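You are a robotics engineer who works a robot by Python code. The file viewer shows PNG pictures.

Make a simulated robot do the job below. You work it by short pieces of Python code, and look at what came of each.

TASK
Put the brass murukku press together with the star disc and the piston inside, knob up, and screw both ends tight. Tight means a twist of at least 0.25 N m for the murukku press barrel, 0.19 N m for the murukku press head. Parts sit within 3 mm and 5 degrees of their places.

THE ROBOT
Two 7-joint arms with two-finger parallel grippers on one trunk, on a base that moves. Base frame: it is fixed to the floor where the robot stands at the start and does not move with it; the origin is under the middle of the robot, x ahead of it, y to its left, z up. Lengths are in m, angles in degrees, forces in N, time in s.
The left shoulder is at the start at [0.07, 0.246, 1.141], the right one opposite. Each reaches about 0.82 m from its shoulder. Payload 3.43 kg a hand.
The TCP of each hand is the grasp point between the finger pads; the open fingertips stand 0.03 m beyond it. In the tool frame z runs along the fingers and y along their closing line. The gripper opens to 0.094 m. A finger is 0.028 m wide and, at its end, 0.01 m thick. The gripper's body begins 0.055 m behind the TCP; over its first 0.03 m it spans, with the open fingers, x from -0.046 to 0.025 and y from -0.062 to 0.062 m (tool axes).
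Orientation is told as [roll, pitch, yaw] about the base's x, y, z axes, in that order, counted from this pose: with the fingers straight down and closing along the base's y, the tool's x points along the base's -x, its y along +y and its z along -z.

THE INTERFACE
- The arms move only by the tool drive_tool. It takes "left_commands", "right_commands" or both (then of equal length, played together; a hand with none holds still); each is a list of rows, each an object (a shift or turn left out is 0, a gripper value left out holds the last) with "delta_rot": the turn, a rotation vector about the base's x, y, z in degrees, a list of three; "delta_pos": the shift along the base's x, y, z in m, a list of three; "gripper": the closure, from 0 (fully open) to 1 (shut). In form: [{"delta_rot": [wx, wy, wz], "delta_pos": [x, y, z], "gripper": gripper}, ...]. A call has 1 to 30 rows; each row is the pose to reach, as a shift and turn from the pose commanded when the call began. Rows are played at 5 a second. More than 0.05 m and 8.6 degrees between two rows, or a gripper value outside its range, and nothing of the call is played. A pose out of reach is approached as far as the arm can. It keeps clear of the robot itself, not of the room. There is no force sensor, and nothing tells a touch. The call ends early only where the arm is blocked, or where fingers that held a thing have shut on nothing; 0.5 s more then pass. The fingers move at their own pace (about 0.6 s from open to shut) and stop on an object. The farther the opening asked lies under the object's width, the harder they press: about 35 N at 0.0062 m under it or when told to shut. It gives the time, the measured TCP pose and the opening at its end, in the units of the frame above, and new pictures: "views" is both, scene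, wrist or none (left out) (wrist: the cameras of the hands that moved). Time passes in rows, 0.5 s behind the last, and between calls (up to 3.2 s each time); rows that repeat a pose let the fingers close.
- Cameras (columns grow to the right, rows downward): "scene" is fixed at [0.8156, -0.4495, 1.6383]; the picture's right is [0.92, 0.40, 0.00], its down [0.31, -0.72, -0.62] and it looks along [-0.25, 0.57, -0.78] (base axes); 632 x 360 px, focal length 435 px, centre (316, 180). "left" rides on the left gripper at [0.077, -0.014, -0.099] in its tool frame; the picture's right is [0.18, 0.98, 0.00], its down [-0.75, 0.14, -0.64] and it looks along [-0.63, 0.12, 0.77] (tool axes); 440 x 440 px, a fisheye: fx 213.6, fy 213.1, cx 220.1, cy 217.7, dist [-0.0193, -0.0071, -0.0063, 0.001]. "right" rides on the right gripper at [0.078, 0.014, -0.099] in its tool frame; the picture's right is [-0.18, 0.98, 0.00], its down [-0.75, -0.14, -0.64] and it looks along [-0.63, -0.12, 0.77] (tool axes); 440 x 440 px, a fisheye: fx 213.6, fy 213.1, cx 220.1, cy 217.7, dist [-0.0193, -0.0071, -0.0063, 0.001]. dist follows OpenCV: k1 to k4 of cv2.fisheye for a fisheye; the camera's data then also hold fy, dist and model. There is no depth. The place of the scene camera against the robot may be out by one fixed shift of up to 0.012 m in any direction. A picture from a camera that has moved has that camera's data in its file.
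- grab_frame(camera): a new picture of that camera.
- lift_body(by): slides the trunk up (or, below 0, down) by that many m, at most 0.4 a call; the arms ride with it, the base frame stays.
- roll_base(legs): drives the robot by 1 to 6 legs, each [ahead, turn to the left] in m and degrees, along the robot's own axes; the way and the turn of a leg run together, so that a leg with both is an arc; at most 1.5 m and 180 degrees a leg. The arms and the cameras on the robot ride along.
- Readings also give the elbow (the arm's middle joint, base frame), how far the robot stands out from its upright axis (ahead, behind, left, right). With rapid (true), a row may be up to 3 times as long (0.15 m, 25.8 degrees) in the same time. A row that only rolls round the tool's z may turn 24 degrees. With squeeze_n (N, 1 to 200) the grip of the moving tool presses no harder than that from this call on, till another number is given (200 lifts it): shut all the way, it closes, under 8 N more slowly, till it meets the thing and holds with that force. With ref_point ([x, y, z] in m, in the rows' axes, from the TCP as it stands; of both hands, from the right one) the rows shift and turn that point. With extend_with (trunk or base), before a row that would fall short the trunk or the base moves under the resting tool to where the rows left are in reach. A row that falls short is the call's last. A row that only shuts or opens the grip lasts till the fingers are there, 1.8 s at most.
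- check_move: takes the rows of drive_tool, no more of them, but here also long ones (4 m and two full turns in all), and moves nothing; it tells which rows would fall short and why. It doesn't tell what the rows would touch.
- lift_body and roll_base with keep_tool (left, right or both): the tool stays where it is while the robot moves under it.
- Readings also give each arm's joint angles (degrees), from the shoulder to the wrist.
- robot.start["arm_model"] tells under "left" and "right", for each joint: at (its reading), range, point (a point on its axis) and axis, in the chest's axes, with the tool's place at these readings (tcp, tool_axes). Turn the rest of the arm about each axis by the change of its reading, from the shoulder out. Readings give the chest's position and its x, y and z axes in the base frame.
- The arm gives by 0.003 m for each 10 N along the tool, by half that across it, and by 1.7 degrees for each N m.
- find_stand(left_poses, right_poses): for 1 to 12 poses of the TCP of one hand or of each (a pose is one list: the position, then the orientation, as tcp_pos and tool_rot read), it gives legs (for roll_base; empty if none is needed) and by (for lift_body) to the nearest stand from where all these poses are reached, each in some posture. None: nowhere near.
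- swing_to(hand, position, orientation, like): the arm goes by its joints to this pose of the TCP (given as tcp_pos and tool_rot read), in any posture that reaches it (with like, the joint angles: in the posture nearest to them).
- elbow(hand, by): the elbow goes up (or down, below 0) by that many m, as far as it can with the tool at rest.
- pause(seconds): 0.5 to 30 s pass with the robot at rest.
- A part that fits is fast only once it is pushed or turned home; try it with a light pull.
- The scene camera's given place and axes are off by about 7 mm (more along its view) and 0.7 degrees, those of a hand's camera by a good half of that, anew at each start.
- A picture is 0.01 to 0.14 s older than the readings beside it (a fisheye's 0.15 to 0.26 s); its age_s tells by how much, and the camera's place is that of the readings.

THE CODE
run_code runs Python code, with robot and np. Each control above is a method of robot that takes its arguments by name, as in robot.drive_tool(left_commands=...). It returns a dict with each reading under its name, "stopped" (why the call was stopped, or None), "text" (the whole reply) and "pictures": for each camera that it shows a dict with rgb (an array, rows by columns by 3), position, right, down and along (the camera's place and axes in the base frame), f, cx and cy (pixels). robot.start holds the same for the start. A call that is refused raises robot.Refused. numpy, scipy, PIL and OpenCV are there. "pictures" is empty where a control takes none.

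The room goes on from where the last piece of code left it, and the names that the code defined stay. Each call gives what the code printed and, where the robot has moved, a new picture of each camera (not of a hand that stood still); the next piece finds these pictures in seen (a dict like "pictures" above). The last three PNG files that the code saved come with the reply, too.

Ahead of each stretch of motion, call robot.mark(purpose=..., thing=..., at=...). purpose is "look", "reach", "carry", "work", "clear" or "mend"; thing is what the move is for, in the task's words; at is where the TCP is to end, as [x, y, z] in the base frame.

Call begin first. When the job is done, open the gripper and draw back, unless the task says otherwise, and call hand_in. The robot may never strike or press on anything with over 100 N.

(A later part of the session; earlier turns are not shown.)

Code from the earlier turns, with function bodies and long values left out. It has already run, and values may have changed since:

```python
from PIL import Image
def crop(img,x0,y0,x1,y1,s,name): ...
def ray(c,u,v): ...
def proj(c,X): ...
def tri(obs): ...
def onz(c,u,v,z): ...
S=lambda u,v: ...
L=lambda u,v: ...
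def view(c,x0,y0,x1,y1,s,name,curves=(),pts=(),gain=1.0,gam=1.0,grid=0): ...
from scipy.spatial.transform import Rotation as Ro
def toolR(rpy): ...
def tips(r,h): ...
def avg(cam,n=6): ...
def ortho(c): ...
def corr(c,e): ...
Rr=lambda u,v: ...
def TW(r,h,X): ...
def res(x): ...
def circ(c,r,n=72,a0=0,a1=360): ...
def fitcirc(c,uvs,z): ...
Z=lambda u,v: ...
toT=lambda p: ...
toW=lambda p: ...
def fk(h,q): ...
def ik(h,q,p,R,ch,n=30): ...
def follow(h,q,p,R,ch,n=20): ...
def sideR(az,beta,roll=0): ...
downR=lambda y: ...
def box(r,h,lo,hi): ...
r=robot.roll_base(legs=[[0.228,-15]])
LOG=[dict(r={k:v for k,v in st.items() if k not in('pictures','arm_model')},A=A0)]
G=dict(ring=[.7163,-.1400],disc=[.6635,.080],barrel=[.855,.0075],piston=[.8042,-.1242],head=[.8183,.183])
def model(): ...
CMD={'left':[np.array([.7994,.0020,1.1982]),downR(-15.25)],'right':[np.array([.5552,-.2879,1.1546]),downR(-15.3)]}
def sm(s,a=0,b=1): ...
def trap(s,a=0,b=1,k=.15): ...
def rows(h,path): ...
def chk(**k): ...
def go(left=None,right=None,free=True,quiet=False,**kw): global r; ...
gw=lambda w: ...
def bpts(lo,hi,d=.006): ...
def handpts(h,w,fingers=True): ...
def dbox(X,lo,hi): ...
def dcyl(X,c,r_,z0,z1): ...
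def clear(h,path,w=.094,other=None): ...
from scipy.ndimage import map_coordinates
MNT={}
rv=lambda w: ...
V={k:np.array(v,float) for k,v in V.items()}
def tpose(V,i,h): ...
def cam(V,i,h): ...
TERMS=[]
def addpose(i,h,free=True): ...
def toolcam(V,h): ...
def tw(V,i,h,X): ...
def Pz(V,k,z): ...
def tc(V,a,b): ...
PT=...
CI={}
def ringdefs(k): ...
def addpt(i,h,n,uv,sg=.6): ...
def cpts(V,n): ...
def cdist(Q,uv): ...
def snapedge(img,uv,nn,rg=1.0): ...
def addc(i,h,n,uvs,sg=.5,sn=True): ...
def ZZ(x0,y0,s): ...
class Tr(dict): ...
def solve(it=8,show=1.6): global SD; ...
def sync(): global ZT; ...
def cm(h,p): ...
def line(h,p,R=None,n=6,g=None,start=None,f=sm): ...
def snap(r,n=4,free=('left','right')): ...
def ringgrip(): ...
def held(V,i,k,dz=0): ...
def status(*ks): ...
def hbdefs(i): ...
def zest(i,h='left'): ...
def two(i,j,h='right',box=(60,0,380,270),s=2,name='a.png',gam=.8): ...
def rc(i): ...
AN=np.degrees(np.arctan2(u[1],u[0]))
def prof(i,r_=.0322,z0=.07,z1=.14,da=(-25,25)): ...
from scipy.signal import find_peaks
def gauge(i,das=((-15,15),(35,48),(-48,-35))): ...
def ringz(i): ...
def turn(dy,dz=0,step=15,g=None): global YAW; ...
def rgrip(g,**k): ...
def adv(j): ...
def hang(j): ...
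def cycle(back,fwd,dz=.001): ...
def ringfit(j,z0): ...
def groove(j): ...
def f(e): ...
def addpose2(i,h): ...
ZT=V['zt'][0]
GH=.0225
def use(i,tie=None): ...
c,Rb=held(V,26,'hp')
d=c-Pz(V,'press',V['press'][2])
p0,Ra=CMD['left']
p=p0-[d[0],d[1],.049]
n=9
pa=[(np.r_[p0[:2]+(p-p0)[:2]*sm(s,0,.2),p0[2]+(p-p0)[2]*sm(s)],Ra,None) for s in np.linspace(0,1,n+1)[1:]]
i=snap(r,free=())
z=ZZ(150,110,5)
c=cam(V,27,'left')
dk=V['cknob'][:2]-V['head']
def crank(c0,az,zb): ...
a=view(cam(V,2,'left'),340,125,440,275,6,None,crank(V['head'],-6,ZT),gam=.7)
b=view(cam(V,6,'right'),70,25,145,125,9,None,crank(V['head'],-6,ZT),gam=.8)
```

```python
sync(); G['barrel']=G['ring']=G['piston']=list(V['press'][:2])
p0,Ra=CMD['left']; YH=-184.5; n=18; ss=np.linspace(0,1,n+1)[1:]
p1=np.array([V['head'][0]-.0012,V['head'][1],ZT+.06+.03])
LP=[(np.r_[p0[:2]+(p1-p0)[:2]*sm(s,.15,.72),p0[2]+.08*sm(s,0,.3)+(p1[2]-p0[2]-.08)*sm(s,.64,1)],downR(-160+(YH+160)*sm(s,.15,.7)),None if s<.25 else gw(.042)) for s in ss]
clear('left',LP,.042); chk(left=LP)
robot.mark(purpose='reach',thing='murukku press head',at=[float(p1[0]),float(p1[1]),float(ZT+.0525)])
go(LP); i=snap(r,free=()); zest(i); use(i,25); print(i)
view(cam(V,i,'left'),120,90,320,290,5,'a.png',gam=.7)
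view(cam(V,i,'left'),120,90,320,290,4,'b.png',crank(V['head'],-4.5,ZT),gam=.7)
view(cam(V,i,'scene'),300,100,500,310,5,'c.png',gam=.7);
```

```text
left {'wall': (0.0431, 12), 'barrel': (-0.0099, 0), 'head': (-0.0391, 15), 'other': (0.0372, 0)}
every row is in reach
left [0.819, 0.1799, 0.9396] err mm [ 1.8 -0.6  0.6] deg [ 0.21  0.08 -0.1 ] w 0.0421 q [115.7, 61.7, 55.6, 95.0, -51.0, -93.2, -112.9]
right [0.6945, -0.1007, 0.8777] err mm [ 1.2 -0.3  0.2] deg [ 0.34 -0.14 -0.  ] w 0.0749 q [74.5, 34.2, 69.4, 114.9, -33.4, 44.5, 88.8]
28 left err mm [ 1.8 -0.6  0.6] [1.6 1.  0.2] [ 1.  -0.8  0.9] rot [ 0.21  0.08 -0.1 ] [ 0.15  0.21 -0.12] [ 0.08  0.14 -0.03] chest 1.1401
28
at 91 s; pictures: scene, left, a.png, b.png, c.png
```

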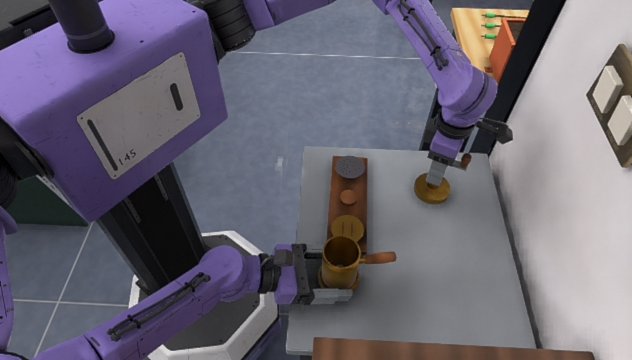

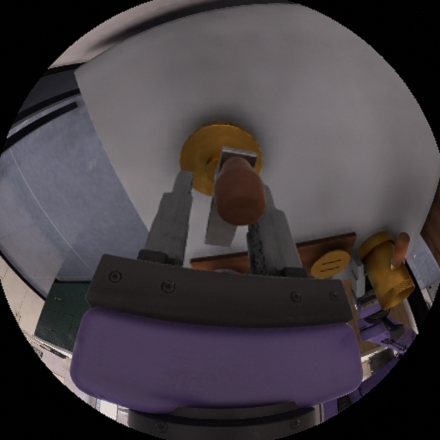

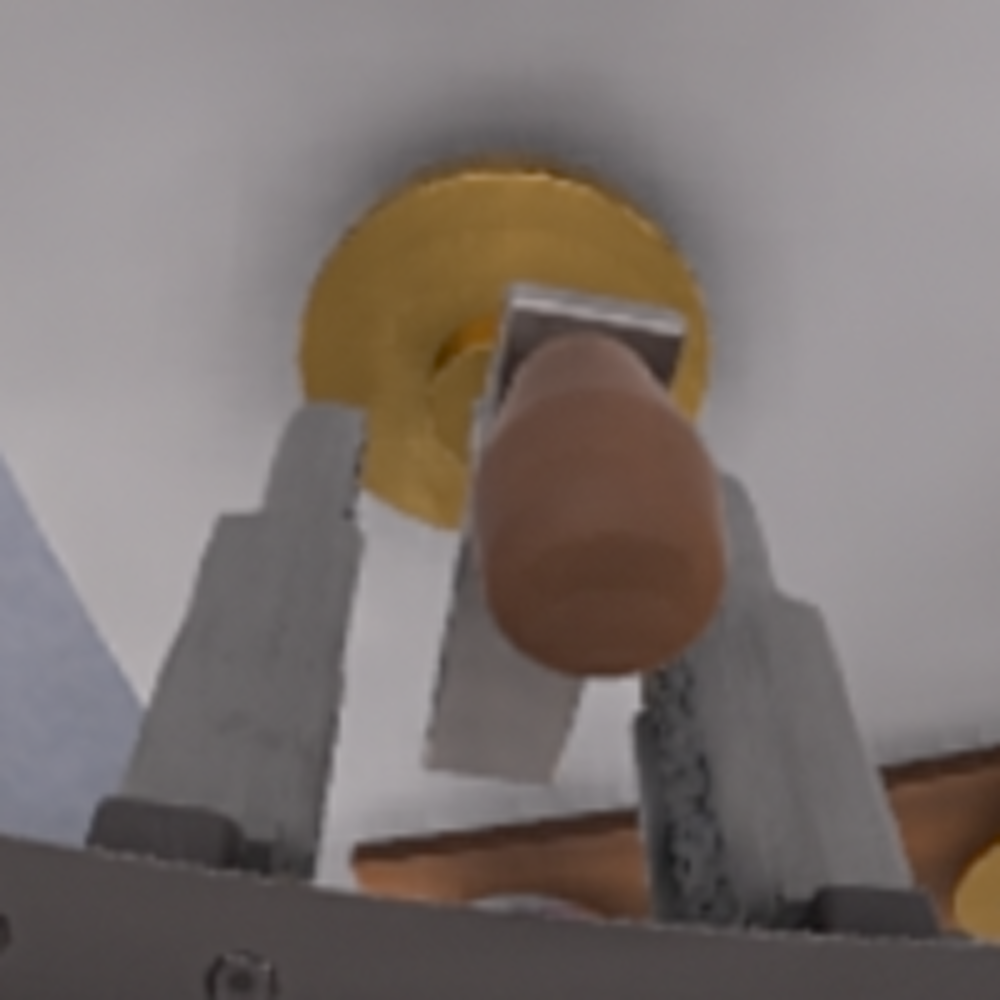

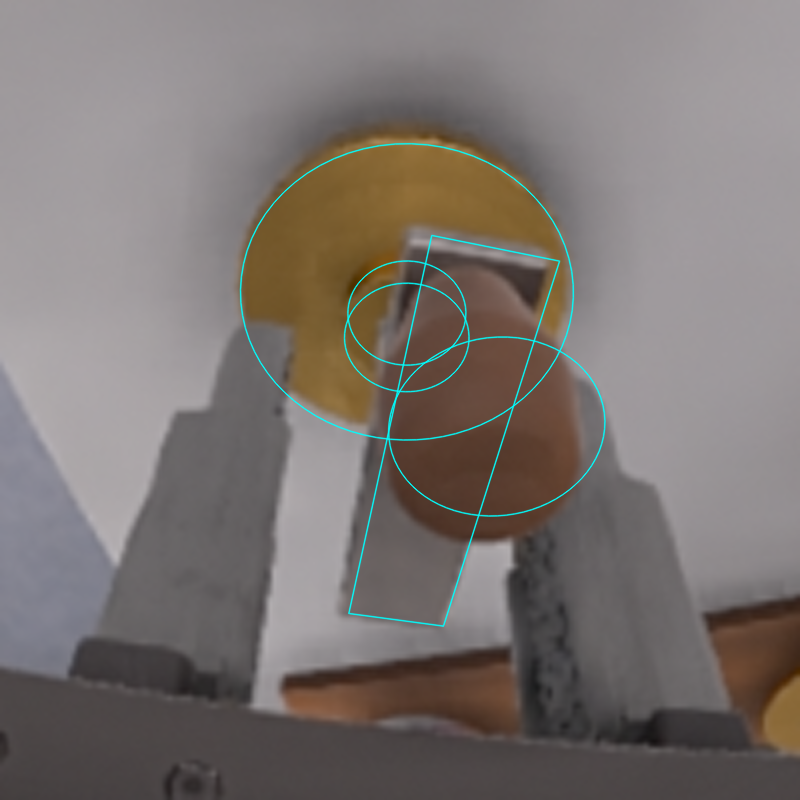

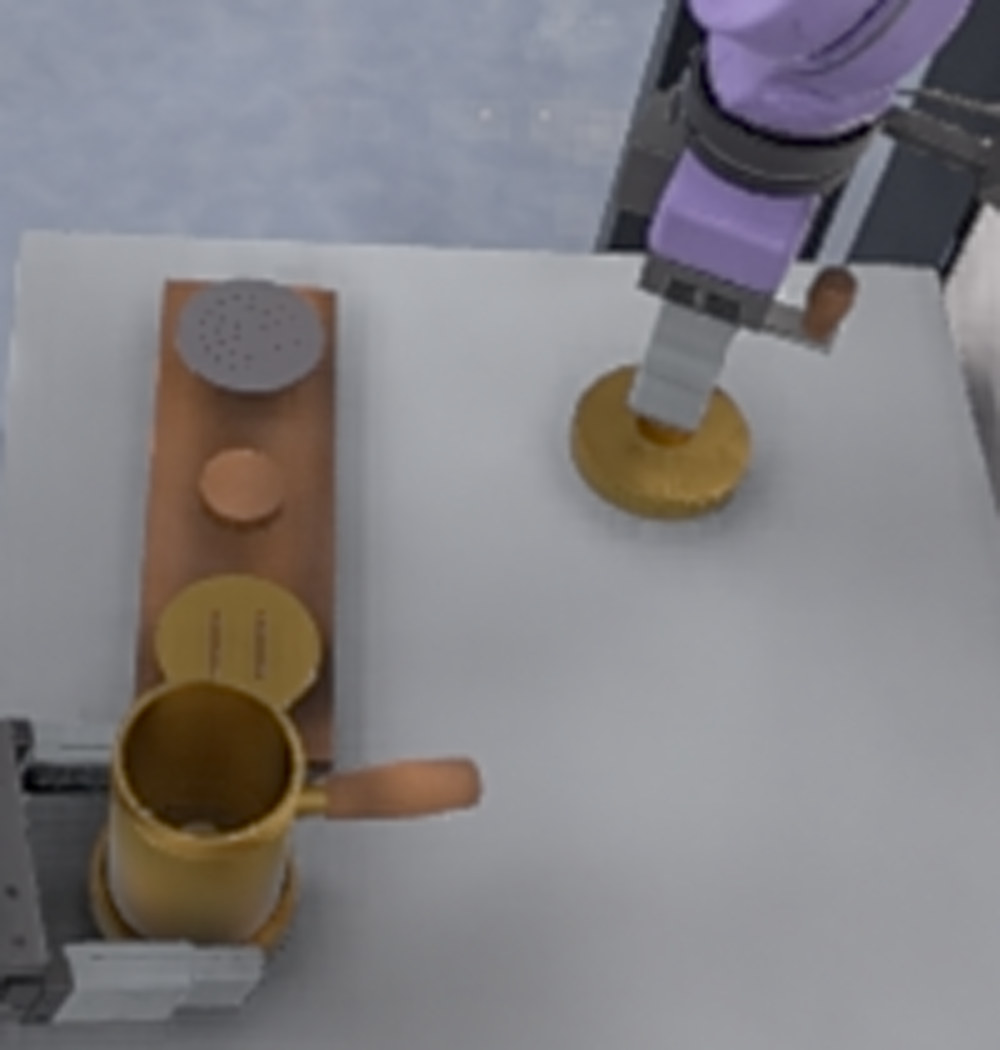

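```python
z=ZZ(120,90,5)
addc(28,'left','h_t',z((298,355),(325,270),(712,360),(690,275),(400,513),(445,528)));addc(28,'left','h_b',z((500,155),(420,172),(590,177)));addc(28,'left','h_hub',z((429,410),(445,365),(480,344),(450,452)))
V['pl']=np.array([np.radians(-3.5),-.007,.051,.007])
for nm,a,b in(('a',1,1),('b',1,-1),('c',2,1),('d',2,-1)): PT['pl'+nm]=lambda V,a=a,b=b:Pz(V,'head',V['hd'][4])+rv([0,0,V['pl'][0]])@np.array([V['pl'][a],b*V['pl'][3],0])
for nm,p in dict(a=(423,769),b=(551,785),c=(510,303),d=(686,336)).items(): addpt(28,'left','pl'+nm,z(p)[0])
addpt(28,'left','rack2',z((353,867))[0],1)
z=ZZ(340,125,6); addpt(2,'left','pla',z((553,511))[0],.8); addpt(2,'left','plb',z((494,576))[0],.8)
solve(4,2.5); status('head','hd','pl','zt'); pt=tpose(V,28,'left')[0]; print(pt,CMD['left'][0])
```

```text
cost 538.1470739366946 step 0.0009352482375431306
4left:ring_ti [ 4.1  2.8  0.4  0.2  3.9  2.9 -0.5]
head [0.819  0.1808] [0.4 0.4]
hd [0.0375 0.0142 0.013  0.031  0.1041] [0.2 0.6 0.2 0.5 0.5]
pl [-0.0649 -0.0093  0.0484  0.0077] [5.  0.5 0.4 0.2]
zt [0.8488] [0.4]
[0.8182 0.1803 0.94  ] [0.8172 0.1805 0.939 ]
at 91 s; pictures: none, as the robot has not moved
```

```python
DO=pt-CMD['left'][0]; p=np.array([*V['head'],ZT+.0225+.03])-DO
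robot.mark(purpose='reach',thing='murukku press head',at=list(map(float,p)))
pa=line('left',p,n=6); pa.append((p,pa[-1][1],1.0))
go(pa,squeeze_n=200,free=False); i=snap(r,free=()); zest(i); PH=p.copy()
view(cam(V,i,'left'),100,90,340,400,3,'a.png',gam=.7)
n=30; ss=np.linspace(0,1,n+1)[1:]; p0=p; p1=np.r_[V['press'][:2]-[.0015,0],p[2]+V['press'][2]+.007]
YE=YH+228
LP=[(np.r_[p0[:2]+(p1-p0)[:2]*sm(s,.1,1),p0[2]+.13*sm(s,0,.4)+(p1[2]-p0[2]-.13)*sm(s,.8,1)],downR(YH+(YE-YH)*trap(s,.03,1,.07)),None) for s in ss]
G['head']=[2,2]; clear('left',LP,.026); chk(left=LP)
chk(left=LP[2::3]+[(p1,downR(y),None) for y in np.arange(100,-290,-20)]);
```

```text
left [0.8195, 0.1791, 0.9014] err mm [ 1.5 -1.9  1. ] deg [-0.31 -0.18 -0.1 ] w 0.025 q [109.7, 61.8, 57.0, 94.1, -55.7, -87.7, -115.2]
right [0.6944, -0.1007, 0.8777] err mm [ 1.1 -0.3  0.2] deg [ 0.37 -0.24 -0.1 ] w 0.0749 q [74.4, 34.1, 69.4, 114.7, -33.6, 44.5, 88.9]
29 left err mm [ 1.5 -1.9  1. ] [ 2.   1.6 -0.1] [ 1.8 -0.1  1.5] rot [-0.31 -0.18 -0.1 ] [-0.39 -0.13 -0.11] [-0.43 -0.09 -0.02] chest 1.1413
left {'table': (0.024, 0), 'wall': (0.0418, 2), 'barrel': (0.0311, 29), 'other': (0.0467, 29)}
left hand would fall short: row 24, 25, 26, 27 (row 24: joint 6, 7 at its end (1 is at the shoulder); short by 0.001 m and 34.0 degrees; another posture of the arm reaches the last pose; with extend_with the robot looks for a place from which the rows are in reach)
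left hand would fall short: row 8, 9, 15, 16, 17 (row 8: joint 6, 7 at its end (1 is at the shoulder); short by 0.004 m and 34.0 degrees; another posture of the arm reaches the last pose; with extend_with the robot looks for a place from which the rows are in reach)
at 93 s; pictures: scene, left, a.png
```

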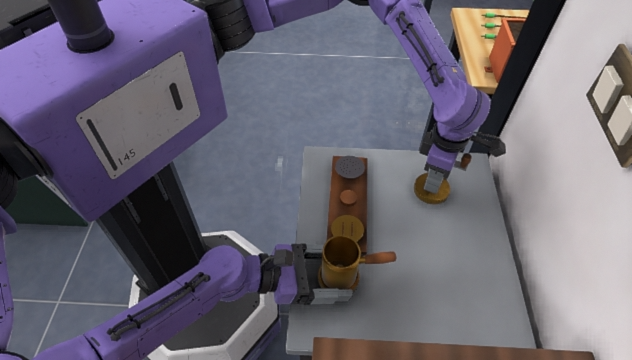

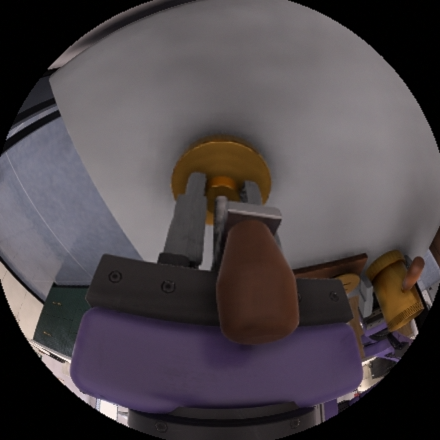

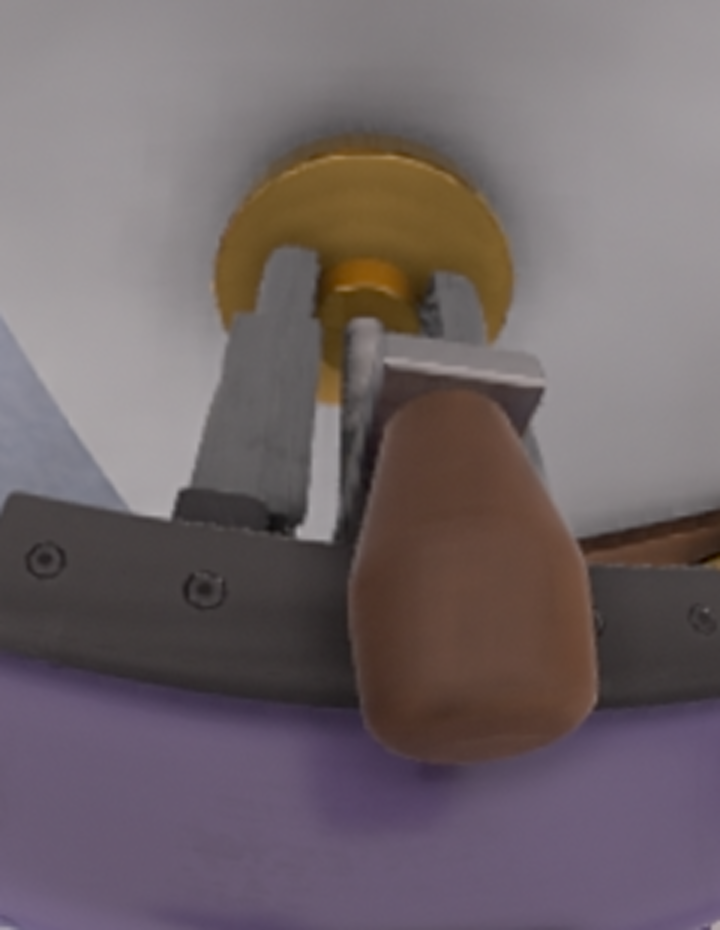

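```python
def rows(h,path):
    p0,Ra=CMD[h]; out=[]; prev=np.zeros(3)
    for p,R,g in path:
        w=Ro.from_matrix(R@Ra.T).as_rotvec(degrees=True); a=np.linalg.norm(w)
        u=w/a if a>1e-6 else (prev/np.linalg.norm(prev) if np.linalg.norm(prev)>1e-6 else np.zeros(3))
        w=min((u*(a+360*k) for k in(-2,-1,0,1)),key=lambda v:np.linalg.norm(v-prev)); prev=w
        d=dict(delta_pos=[float(v) for v in np.array(p)-p0],delta_rot=[float(v) for v in w])
        if g is not None: d['gripper']=float(g)
        out.append(d)
    return out
chk(left=LP)
chk(left=LP[2::3]+[(p1,downR(y),None) for y in np.arange(100,-290,-20)]);
```

```text
every row is in reach
every row is in reach
at 93 s; pictures: scene
```

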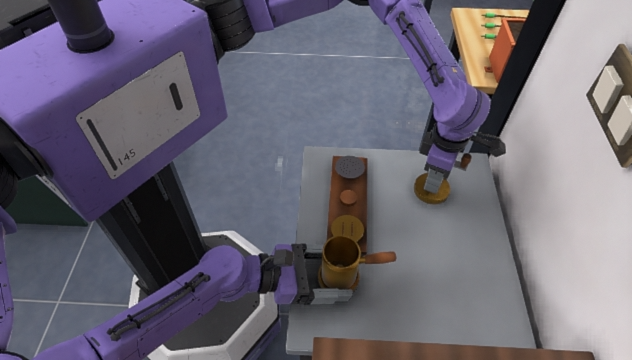

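```python
n=28; ss=np.linspace(0,1,n+1)[1:]; YE=92
LP=[(np.r_[p0[:2]+(p1-p0)[:2]*sm(s,.1,.92),p0[2]+.13*sm(s,0,.4)+(p1[2]-p0[2]-.13)*sm(s,.78,1)],downR(YH+(YE-YH)*trap(s,.04,1,.12)),None) for s in ss]
clear('left',LP,.026)
robot.mark(purpose='carry',thing='murukku press head',at=[float(p1[0]),float(p1[1]),float(p1[2]-.013)])
go(LP,rapid=True); YAW=YE; i=snap(r,free=()); zest(i); use(i,25); print(i)
view(cam(V,i,'left'),150,90,300,235,7,'a.png',gam=.7)
view(cam(V,i,'right'),60,0,300,140,5,'b.png',gam=.8);
```

```text
left {'table': (0.0244, 0), 'wall': (0.0417, 2), 'barrel': (0.0311, 27), 'other': (0.0327, 27)}
left [0.7074, -0.0913, 1.0136] err mm [0.4 0.9 0.5] deg [-0.   0.1 -0.2] w 0.025 q [152.2, -9.7, 21.4, 97.4, 14.8, -62.5, 148.7]
right [0.6947, -0.1006, 0.8777] err mm [ 1.4 -0.2  0.2] deg [ 0.37 -0.24  0.  ] w 0.0749 q [74.4, 34.1, 69.4, 114.8, -33.6, 44.6, 88.8]
30 left err mm [0.4 0.9 0.5] [ 2.3  0.9 -1.8] [0.8 0.8 0.2] rot [-0.   0.1 -0.2] [-0.05  0.16 -0.09] [-0.08  0.11 -0.03] chest 1.1409
30
at 100 s; pictures: scene, left, a.png, b.png
```

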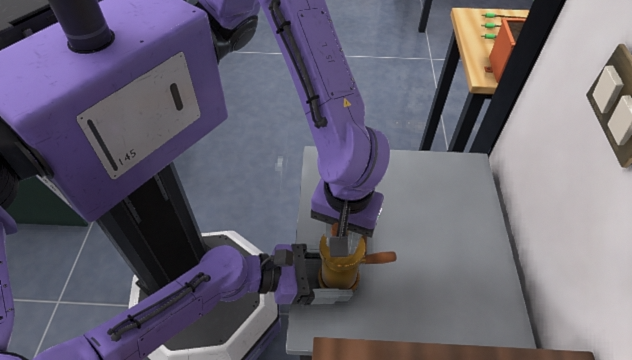

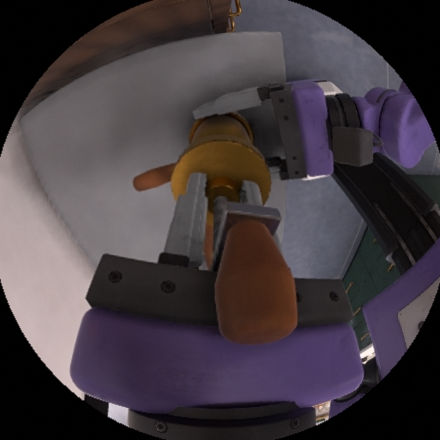

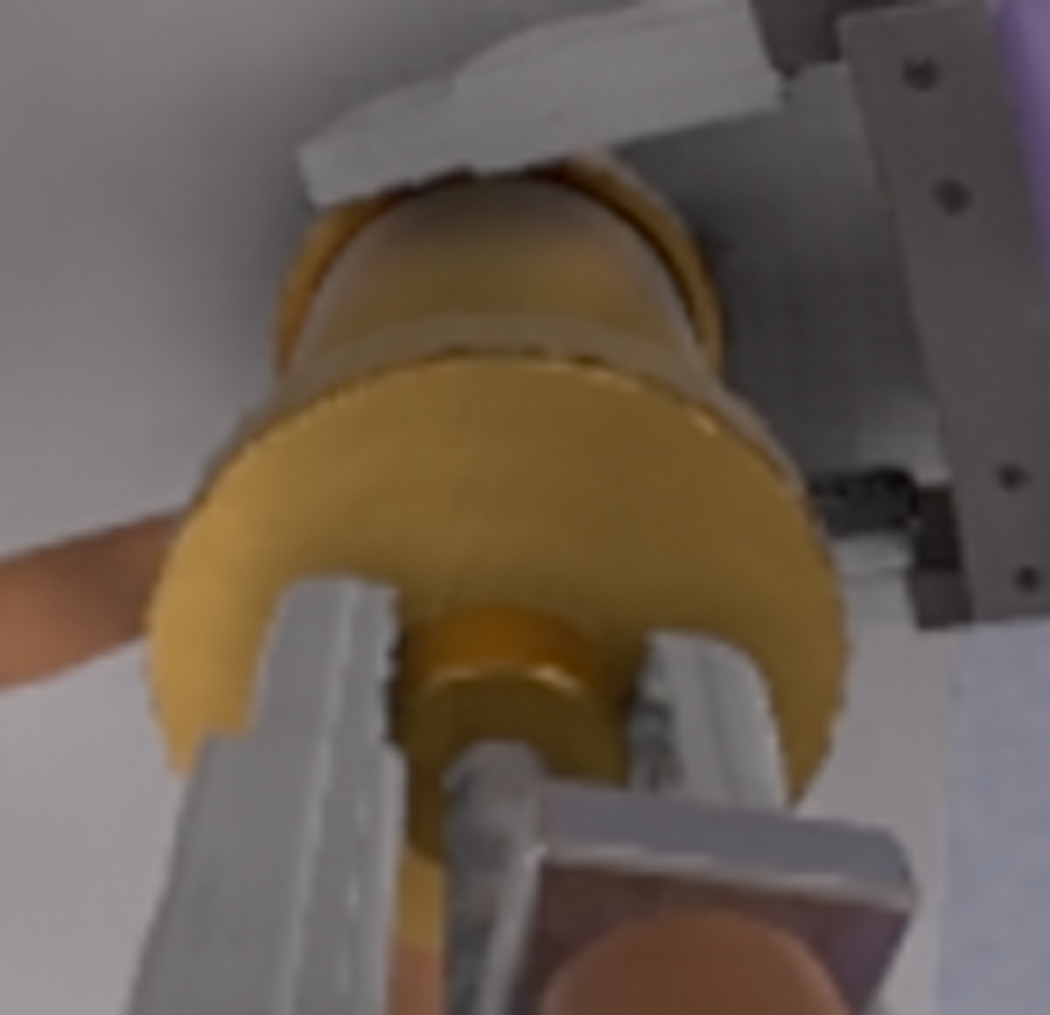

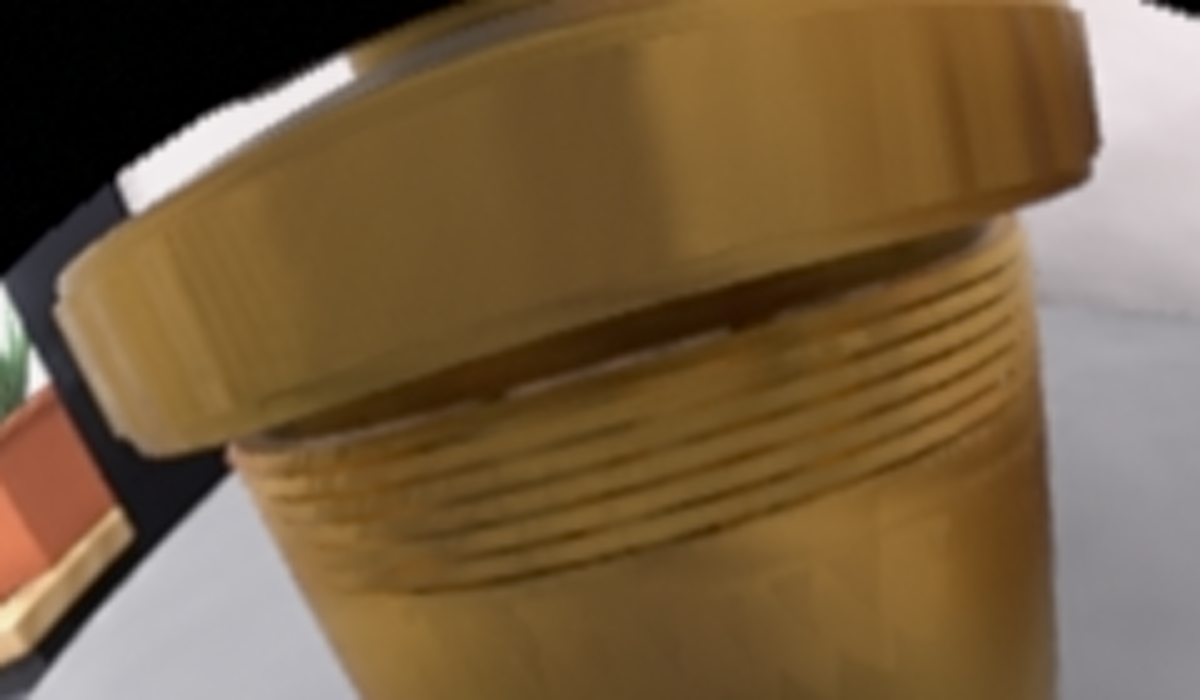

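```python
V['hh']=np.array([0,0,.0525,0,0.]); V['hx']=np.array([.0365,0]); TERMS.append(('hhp',lambda V:np.r_[V['hh'][[1,3,4]]/[.0004,.008,.02],(V['hx']-[.0365,0])/[.001,.05]]))
def hc(i,dz,r_): return lambda V:(held(V,i,'hh',-dz)[0],r_(V),held(V,i,'hh')[1])
CI['hh_b']=hc(30,0,lambda V:V['hx'][0]); CI['hh_k0']=hc(30,.0015,lambda V:V['hd'][0]); CI['hh_k1']=hc(30,.0135,lambda V:V['hd'][0])
z=ZZ(60,0,5)
addc(30,'right','hh_b',z((130,442),(165,457),(330,405),(560,338),(800,265),(1000,212),(1092,177)),sn=False)
addc(30,'right','hh_k0',z((113,432),(1101,148)),sn=False);addc(30,'right','hh_k1',z((55,310),(1083,13)),sn=False)
z=ZZ(150,90,7)
addc(30,'left','hh_k1',z((145,645),(165,555),(165,760),(850,645),(828,545),(825,762)));addc(30,'left','hh_k1',z((500,349),(330,392),(660,385)),sn=False)
addc(30,'left','press_to',z((277,330),(723,340),(297,262)));addc(30,'left','press_b',z((640,177),(690,235)))
for nm,b in(('c',1),('d',-1)): PT['hpl'+nm]=lambda V,b=b:held(V,30,'hh')[0]+held(V,30,'hh')[1]@rv([0,0,V['hx'][1]])@np.array([V['pl'][2],-b*V['pl'][3],-V['hd'][4]])
addpt(30,'left','hplc',z((538,856))[0],1);addpt(30,'left','hpld',z((917,903))[0],1)
addpt(30,'left','tc3',(282,32),1.)
solve(4,2.); status('press','hh','hx','hd')
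c,Rb=held(V,30,'hh'); d=c-Pz(V,'press',V['press'][2]); print('head bottom - mouth mm',d*1000,'axis',Rb[:,2],'tcp',tpose(V,30,'left')[0],CMD['left'][0])
view(cam(V,30,'right'),60,0,300,140,5,'b.png',[cpts(V,k) for k in('hh_b','hh_k1','m_o')],gam=.8);
```

```text
cost 586.9785855467665 step 0.0007409632522213899
2right:slot [-1.2 -0.6 -5.2  0.4 -0.2 -0.7]
2right:disc [-0.5 -1.2 -4.  -0.5]
4left:ring_b [ 3.7 -1.2 -0.8 -1.3  3.1]
4left:ring_ti [ 4.2  2.8  0.3  0.2  3.9  2.9 -0.4]
28left:h_b [0.1 1.3 3.4]
press [ 0.7085 -0.0921  0.1059] [0.2 0.2 0.3]
hh [-0.0004  0.0001  0.0518  0.0108  0.0017] [0.3 0.2 0.6 4.7 3.4]
hx [ 0.0375 -0.0171] [ 0.3 11. ]
hd [0.0378 0.0135 0.013  0.0308 0.1041] [0.1 0.5 0.2 0.4 0.4]
head bottom - mouth mm [-0.5181  0.0632  5.0594] axis [ 0.0091 -0.0013 -1.    ] tcp [ 0.7081 -0.0924  1.0115] [ 0.707  -0.0922  1.0131]
at 100 s; pictures: b.png
```

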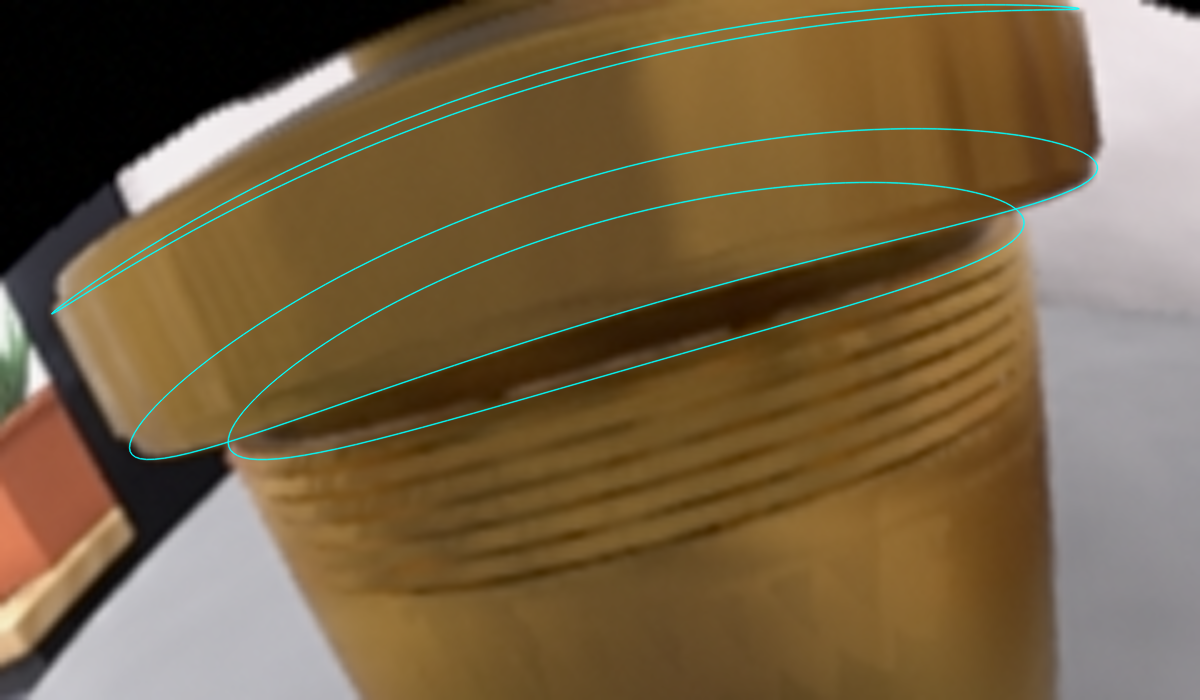

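```python
CR=cam(V,30,'right'); V['ring2_old']=V['ring2'].copy()
def hedge(i):
    out=[]
    for da in((-45,-30),(-10,10),(30,45)):
        zs=np.arange(.085,.125,.0001); img=LOG[i]['A']['right']['rgb']; pf=np.array([map_coordinates(img[...,0],proj(CR,circ(Pz(V,'press',z_),.0372,20,AN+da[0],AN+da[1])).T[::-1],order=1).mean() for z_ in zs])
        g=np.gradient(pf); pk=find_peaks(g,height=.5)[0]; out.append([(round(float(zs[k]*1e3),1),round(float(g[k]),1)) for k in pk[np.argsort(-g[pk])][:2]])
    print(i,out)
def hview(i,zs,name='b.png'): return view(rc(i),60,0,300,150,5,name,[circ(Pz(V,'press',z_),.0372,40,AN-90,AN+90) for z_ in zs],gam=.8)
Z30=CMD['left'][0][2]-(d[2]+V['press'][2])  # commanded z minus height of the head's lower edge, when free
p=CMD['left'][0]-[d[0],d[1],.0135]
robot.mark(purpose='carry',thing='murukku press head',at=list(map(float,p)))
go(line('left',p,n=5),free=False); i=snap(r,free=()); zest(i); hedge(30); hedge(i); print('free would be',p[2]-Z30); hview(i,[p[2]-Z30]);
```

```text
left [0.7083, -0.0924, 1.002] err mm [ 0.8 -0.2  2.4] deg [-0.01  0.2  -0.2 ] w 0.025 q [150.7, -9.8, 21.5, 97.5, 13.6, -60.8, 148.6]
right [0.6947, -0.1005, 0.8777] err mm [ 1.4 -0.1  0.2] deg [ 0.29 -0.18 -0.09] w 0.0749 q [74.4, 34.1, 69.4, 114.7, -33.5, 44.5, 88.8]
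31 left err mm [ 0.8 -0.2  2.4] [ 0.2 -0.1  1.1] [ 0.4 -0.2  2. ] rot [-0.01  0.2  -0.2 ] [-0.17  0.25 -0.18] [-0.08  0.21 -0.14] chest 1.1412
30 [[(110.4, 7.9), (106.0, 2.2)], [(110.5, 7.4), (99.4, 5.5)], [(124.4, 3.7), (107.6, 2.6)]]
31 [[(113.0, 4.7), (118.5, 4.5)], [(98.9, 5.2), (122.3, 4.0)], [(114.5, 10.7), (112.8, 3.2)]]
free would be 0.09742352179498215
at 101 s; pictures: scene, left, b.png
```

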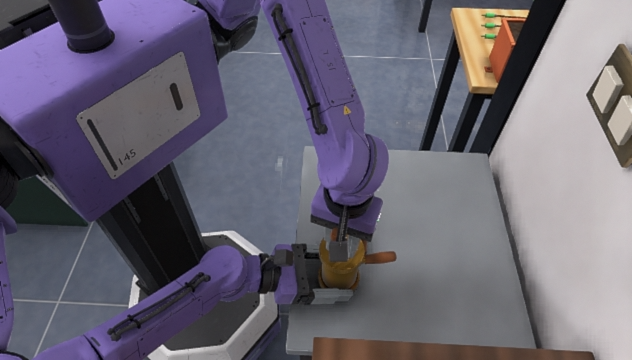

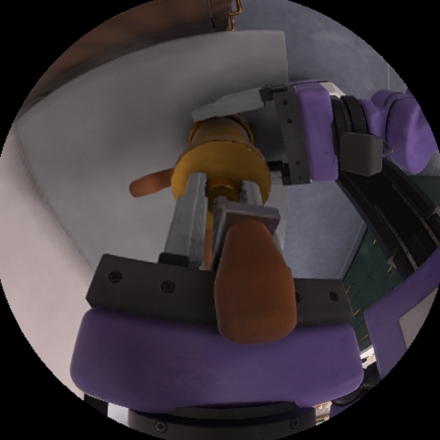

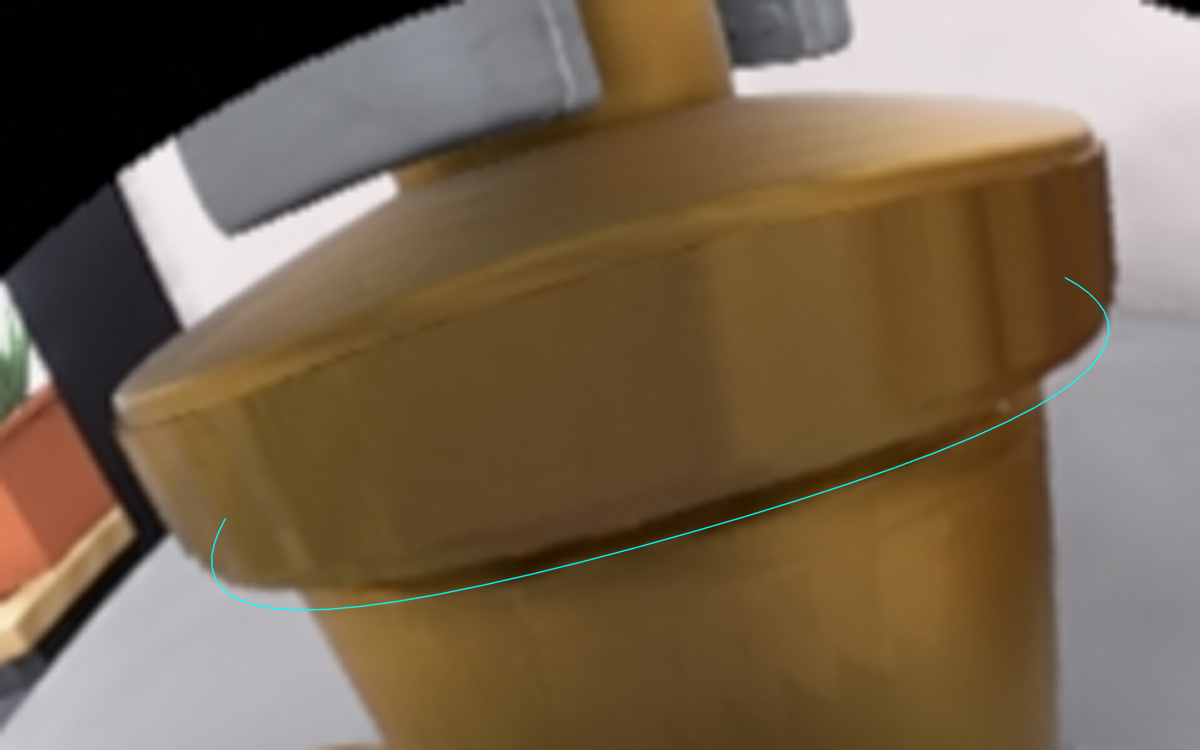

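```python
def hz(i):
    # dome outline against the white wall
    img=LOG[i]['A']['right']['rgb'][...,2]; out=[]
    for u in(240,250,260):
        col=img[5:70,u-1:u+2].mean(1); g=-np.gradient(col); k=g.argmax(); v=5+(np.arange(k-2,k+3)*g[k-2:k+3]).sum()/g[k-2:k+3].sum() if 2<=k<62 else 0
        o,d_=ray(CR,u,v); t=(V['press'][:2]-o[:2])@d_[:2]/(d_[:2]@d_[:2]); out.append((o+t*d_)[2]-ZT)
    return (np.array(out)*1e3).round(2)
pa=turn(-360,-.002,16)
robot.mark(purpose='work',thing='murukku press head',at=list(map(float,pa[-1][0])))
go(pa,free=False,rapid=True); i=snap(r,free=()); zest(i); zest(i,'right'); print(hz(i-1),hz(i)); hedge(i)
two(i-1,i,box=(60,0,380,270)); two(i-1,i,'left',(130,90,330,360),3,'b.png',.7)
```

```text
left [0.7085, -0.0925, 0.9991] err mm [ 1.  -0.3  1.5] deg [ 0.   0.  -0.1] w 0.025 q [95.9, 30.0, 90.8, 97.7, -47.0, -113.7, -147.7]
right [0.6944, -0.1006, 0.8777] err mm [ 1.1 -0.2  0.2] deg [ 0.18 -0.   -0.29] w 0.0749 q [74.4, 34.0, 69.3, 114.7, -33.5, 44.7, 88.7]
32 left err mm [ 1.  -0.3  1.5] [ 1.2 -0.3 -0.1] [ 0.4 -0.4  1.8] rot [ 0.   0.  -0.1] [-0.09  0.13 -0.3 ] [-0.09 -0.03 -0.29] chest 1.1409
32 right err mm [ 1.1 -0.2  0.2] [ 0.1 -3.  -0.6] [ 0.3 -0.1 -0.3] rot [ 0.18 -0.   -0.29] [ 0.29 -0.19 -0.06] [ 0.23 -0.09 -0.15] chest 1.1409
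[116.74 111.2  112.01] [115.17 108.12 109.12]
32 [[(117.2, 4.9), (110.9, 4.9)], [(120.7, 4.0), (111.1, 2.4)], [(112.5, 11.4), (110.6, 3.5)]]
at 107 s; pictures: scene, a.png, b.png
```

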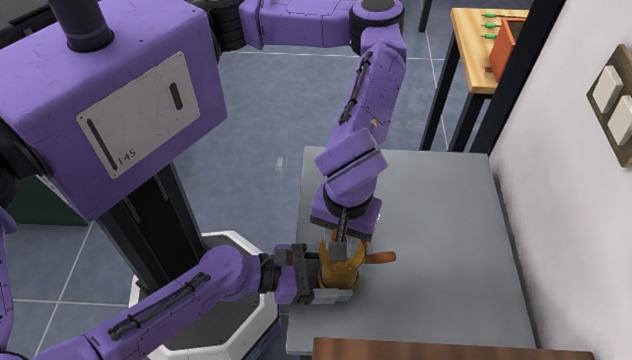

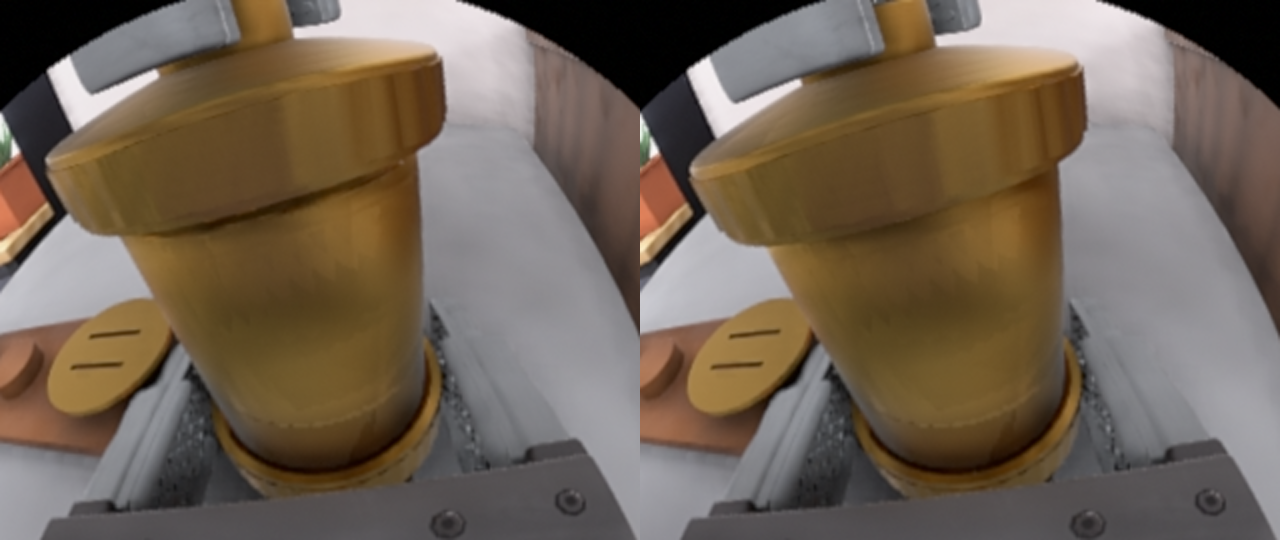

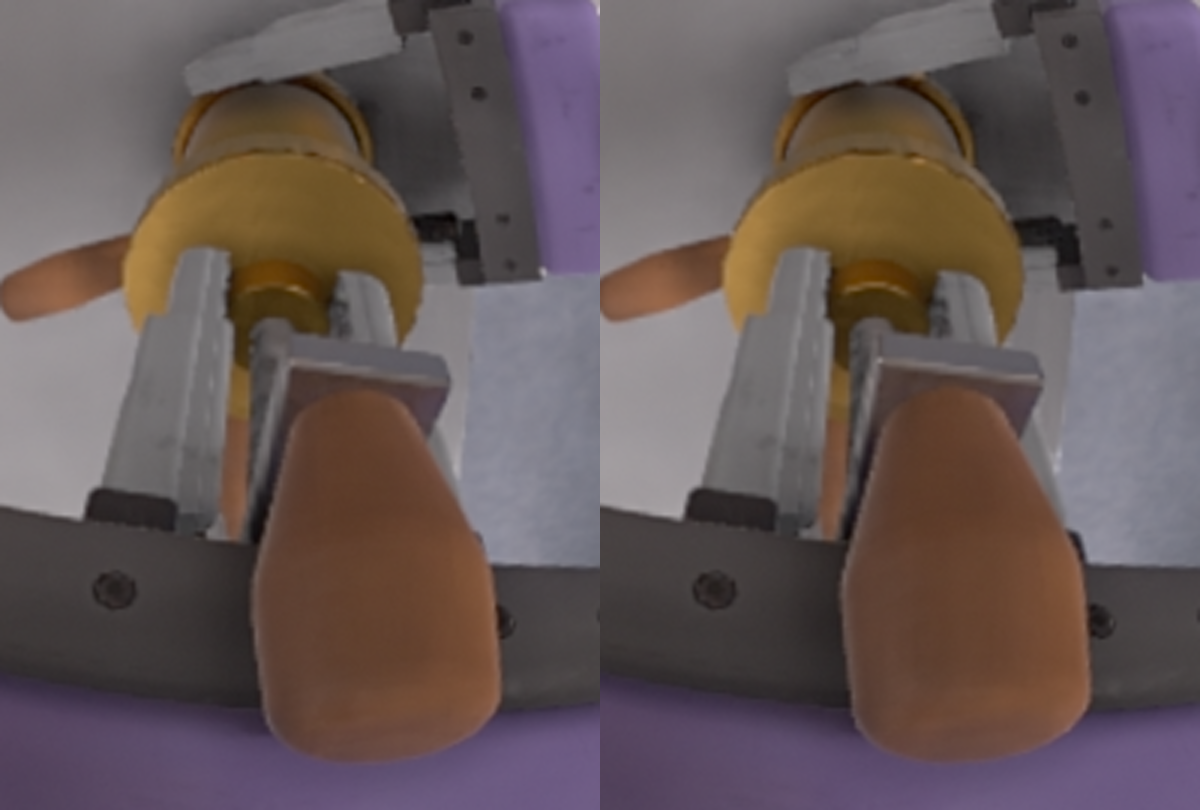

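```python
def regrip(dy,dz):
    global YAW
    p0,Ra=CMD['left']; y0=YAW; n=29
    robot.mark(purpose='reach',thing='murukku press head',at=list(map(float,p0+[0,0,dz])))
    pa=[(p0,Ra,gw(.044))]+[(p0+[0,0,.128*sm(s,0,.27)],downR(y0+dy*trap(s,.22,1,.15)),None) for s in np.linspace(0,1,n+1)[1:]]
    go(pa,rapid=True,quiet=True); YAW+=dy; assert not r['stopped']
    i=snap(r,free=()); zest(i); hedge(i)
    return p0+[0,0,dz],i
pn,i=regrip(362,.0012)
c=cam(V,i,'left'); view(c,140,70,320,230,5,'a.png',crank(V['press'][:2],YAW+180,ZT+.097),gam=.7);
```

```text
33 left err mm [ 2.1 -0.4 -0.1] [ 1.9 -0.7 -0.6] [ 1.3 -1.  -0.3] rot [0.  0.  0.2] [-0.01  0.13  0.16] [-0.02  0.11  0.13] chest 1.1404
33 [[(111.0, 5.6), (117.3, 4.4)], [(113.1, 5.9), (119.7, 3.1)], [(112.6, 11.2), (110.8, 2.4)]]
at 114 s; pictures: scene, left, a.png
```

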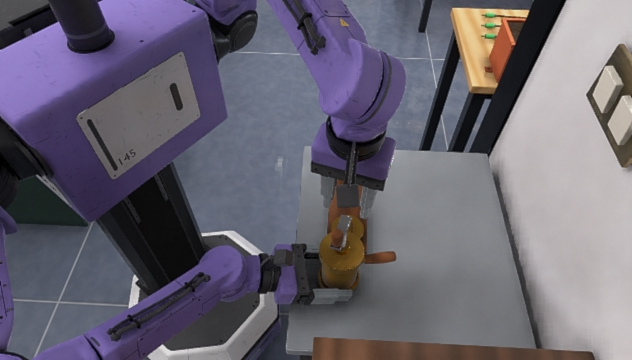

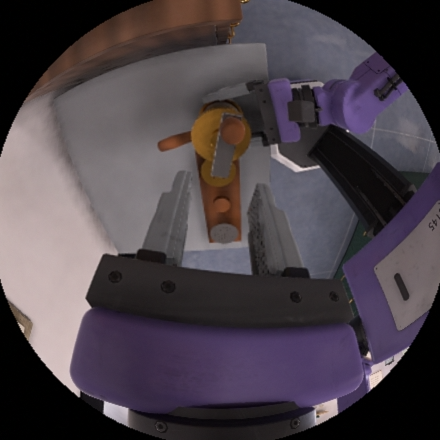

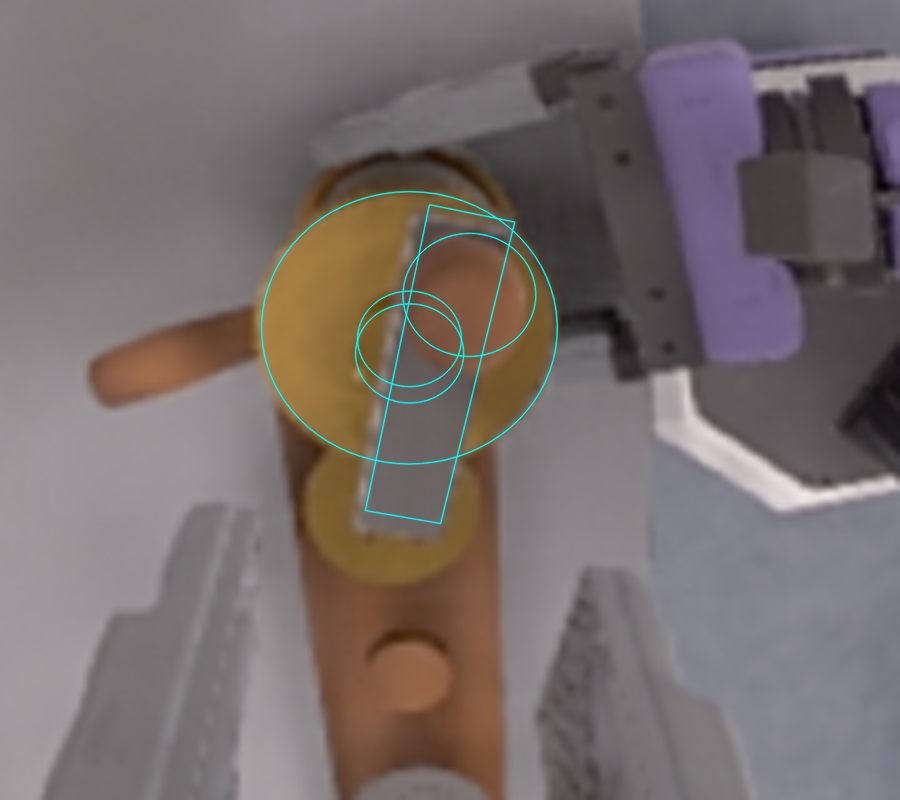

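```python
def hk(i):
    zs=np.arange(.104,.1145,.0001); img=LOG[i]['A']['right']['rgb']; out=[]
    for da in((-45,-30),(30,45)):
        pf=np.array([map_coordinates(img[...,0],proj(CR,circ(Pz(V,'press',z_),.0372,20,AN+da[0],AN+da[1])).T[::-1],order=1).mean() for z_ in zs]); out.append(zs[np.gradient(pf).argmax()]*1e3)
    return np.array(out).round(1)
def handle_az(i):
    c=cam(V,i,'scene'); A_=np.arange(-70,70,.5); o=[]
    for a in A_:
        q=proj(c,np.array([Pz(V,'press',.065)+[t*np.cos(np.radians(a)),t*np.sin(np.radians(a)),0] for t in np.arange(.08,.095,.002)])); v=[map_coordinates(c['rgb'][...,k],q.T[::-1],order=1).mean() for k in range(3)]; o.append((v[0]-v[2])/(v[0]+v[2]))
    m=np.array(o)>.2; return (float(A_[m].min()),float(A_[m].max())) if m.any() else None
def lag(i):
    o=[]
    for h in('left','right'):
        l=LOG[i]; w=lambda R:Ro.from_matrix(R@l['cmd'][h][1].T).as_rotvec(degrees=True)[2]; o.append((w(toolR(l['r'][h+'_tool_rot']))+w(ortho(l['A'][h])@MNT[h][1].T))/2)
    return np.array(o).round(2)
print([(hk(j),handle_az(j),lag(j)) for j in(31,32,33)])
pn=pn-[.0004,0,0]
pa=line('left',pn,n=10); pa.append((pn,pa[-1][1],1.0)); go(pa,free=False)
assert .023<r['left_width']<.028
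rgrip(1.0,squeeze_n=14); i=snap(r,free=()); zest(i); print(hk(i),handle_az(i),lag(i)); HA=handle_az(33)
def screw(nseg,seg=90):
    global i
    robot.mark(purpose='work',thing='murukku press head',at=list(map(float,CMD['left'][0]-[0,0,.002*seg*nseg/360])))
    for k in range(nseg):
        go(turn(-seg,-.002*seg/360,17),free=False,rapid=True,quiet=True); i=snap(r,free=()); h_=handle_az(i); l=lag(i); print(i,YAW,hk(i),h_,l,r['left_width'],r['right_width'])
        if r['stopped'] or l[0]-l[1]>.85 or (h_ and h_[0]<HA[0]-5): print('seated?'); break
i0=i; screw(4); zest(i)
two(i0,i,box=(60,0,380,270)); two(i0,i,'left',(130,90,330,360),3,'b.png',.7)
```

```text
[(array([113. , 114.5]), (24.5, 36.5), array([-0.19, -0.02])), (array([110.9, 112.5]), (24.5, 36.5), array([-0.2 , -0.18])), (array([111. , 112.6]), (24.5, 36.5), array([ 0.18, -0.09]))]
left [0.7072, -0.0931, 0.9994] err mm [ 0.1 -0.9  0.6] deg [-0.11  0.09 -0.  ] w 0.0253 q [151.6, -12.8, 19.4, 97.6, 18.2, -60.2, 147.3]
right [0.6944, -0.1006, 0.8777] err mm [ 1.1 -0.2  0.2] deg [ 0.24 -0.09 -0.19] w 0.0749 q [74.4, 34.1, 69.3, 114.7, -33.5, 44.6, 88.7]
34 left err mm [ 0.1 -0.9  0.6] [ 0.9 -1.7 -0.2] [ 0.5 -0.2  0.1] rot [-0.11  0.09 -0.  ] [-0.06  0.04  0.01] [-0.05  0.11  0.07] chest 1.141
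[110.8 112.3] (25.0, 37.0) [ 0.01 -0.02]
35 4 [110.4 111.9] (24.5, 36.5) [-0.1  -0.16] 0.0253 0.0749
36 -86 [109.9 111.4] (24.5, 36.5) [ 0.17 -0.21] 0.0253 0.0749
37 -176 [109.4 111. ] (25.0, 36.5) [ 0.1  -0.13] 0.0253 0.0749
38 -266 [108.9 110.5] (25.0, 37.0) [ 0.   -0.11] 0.0253 0.0749
38 left err mm [1.4 0.1 0.6] [ 1.5 -0.4  0.6] [ 0.8 -0.6  1. ] rot [-0.09 -0.11  0.  ] [-0.04 -0.05  0.01] [-0.17 -0.12  0.11] chest 1.1412
at 125 s; pictures: scene, left, a.png, b.png
```

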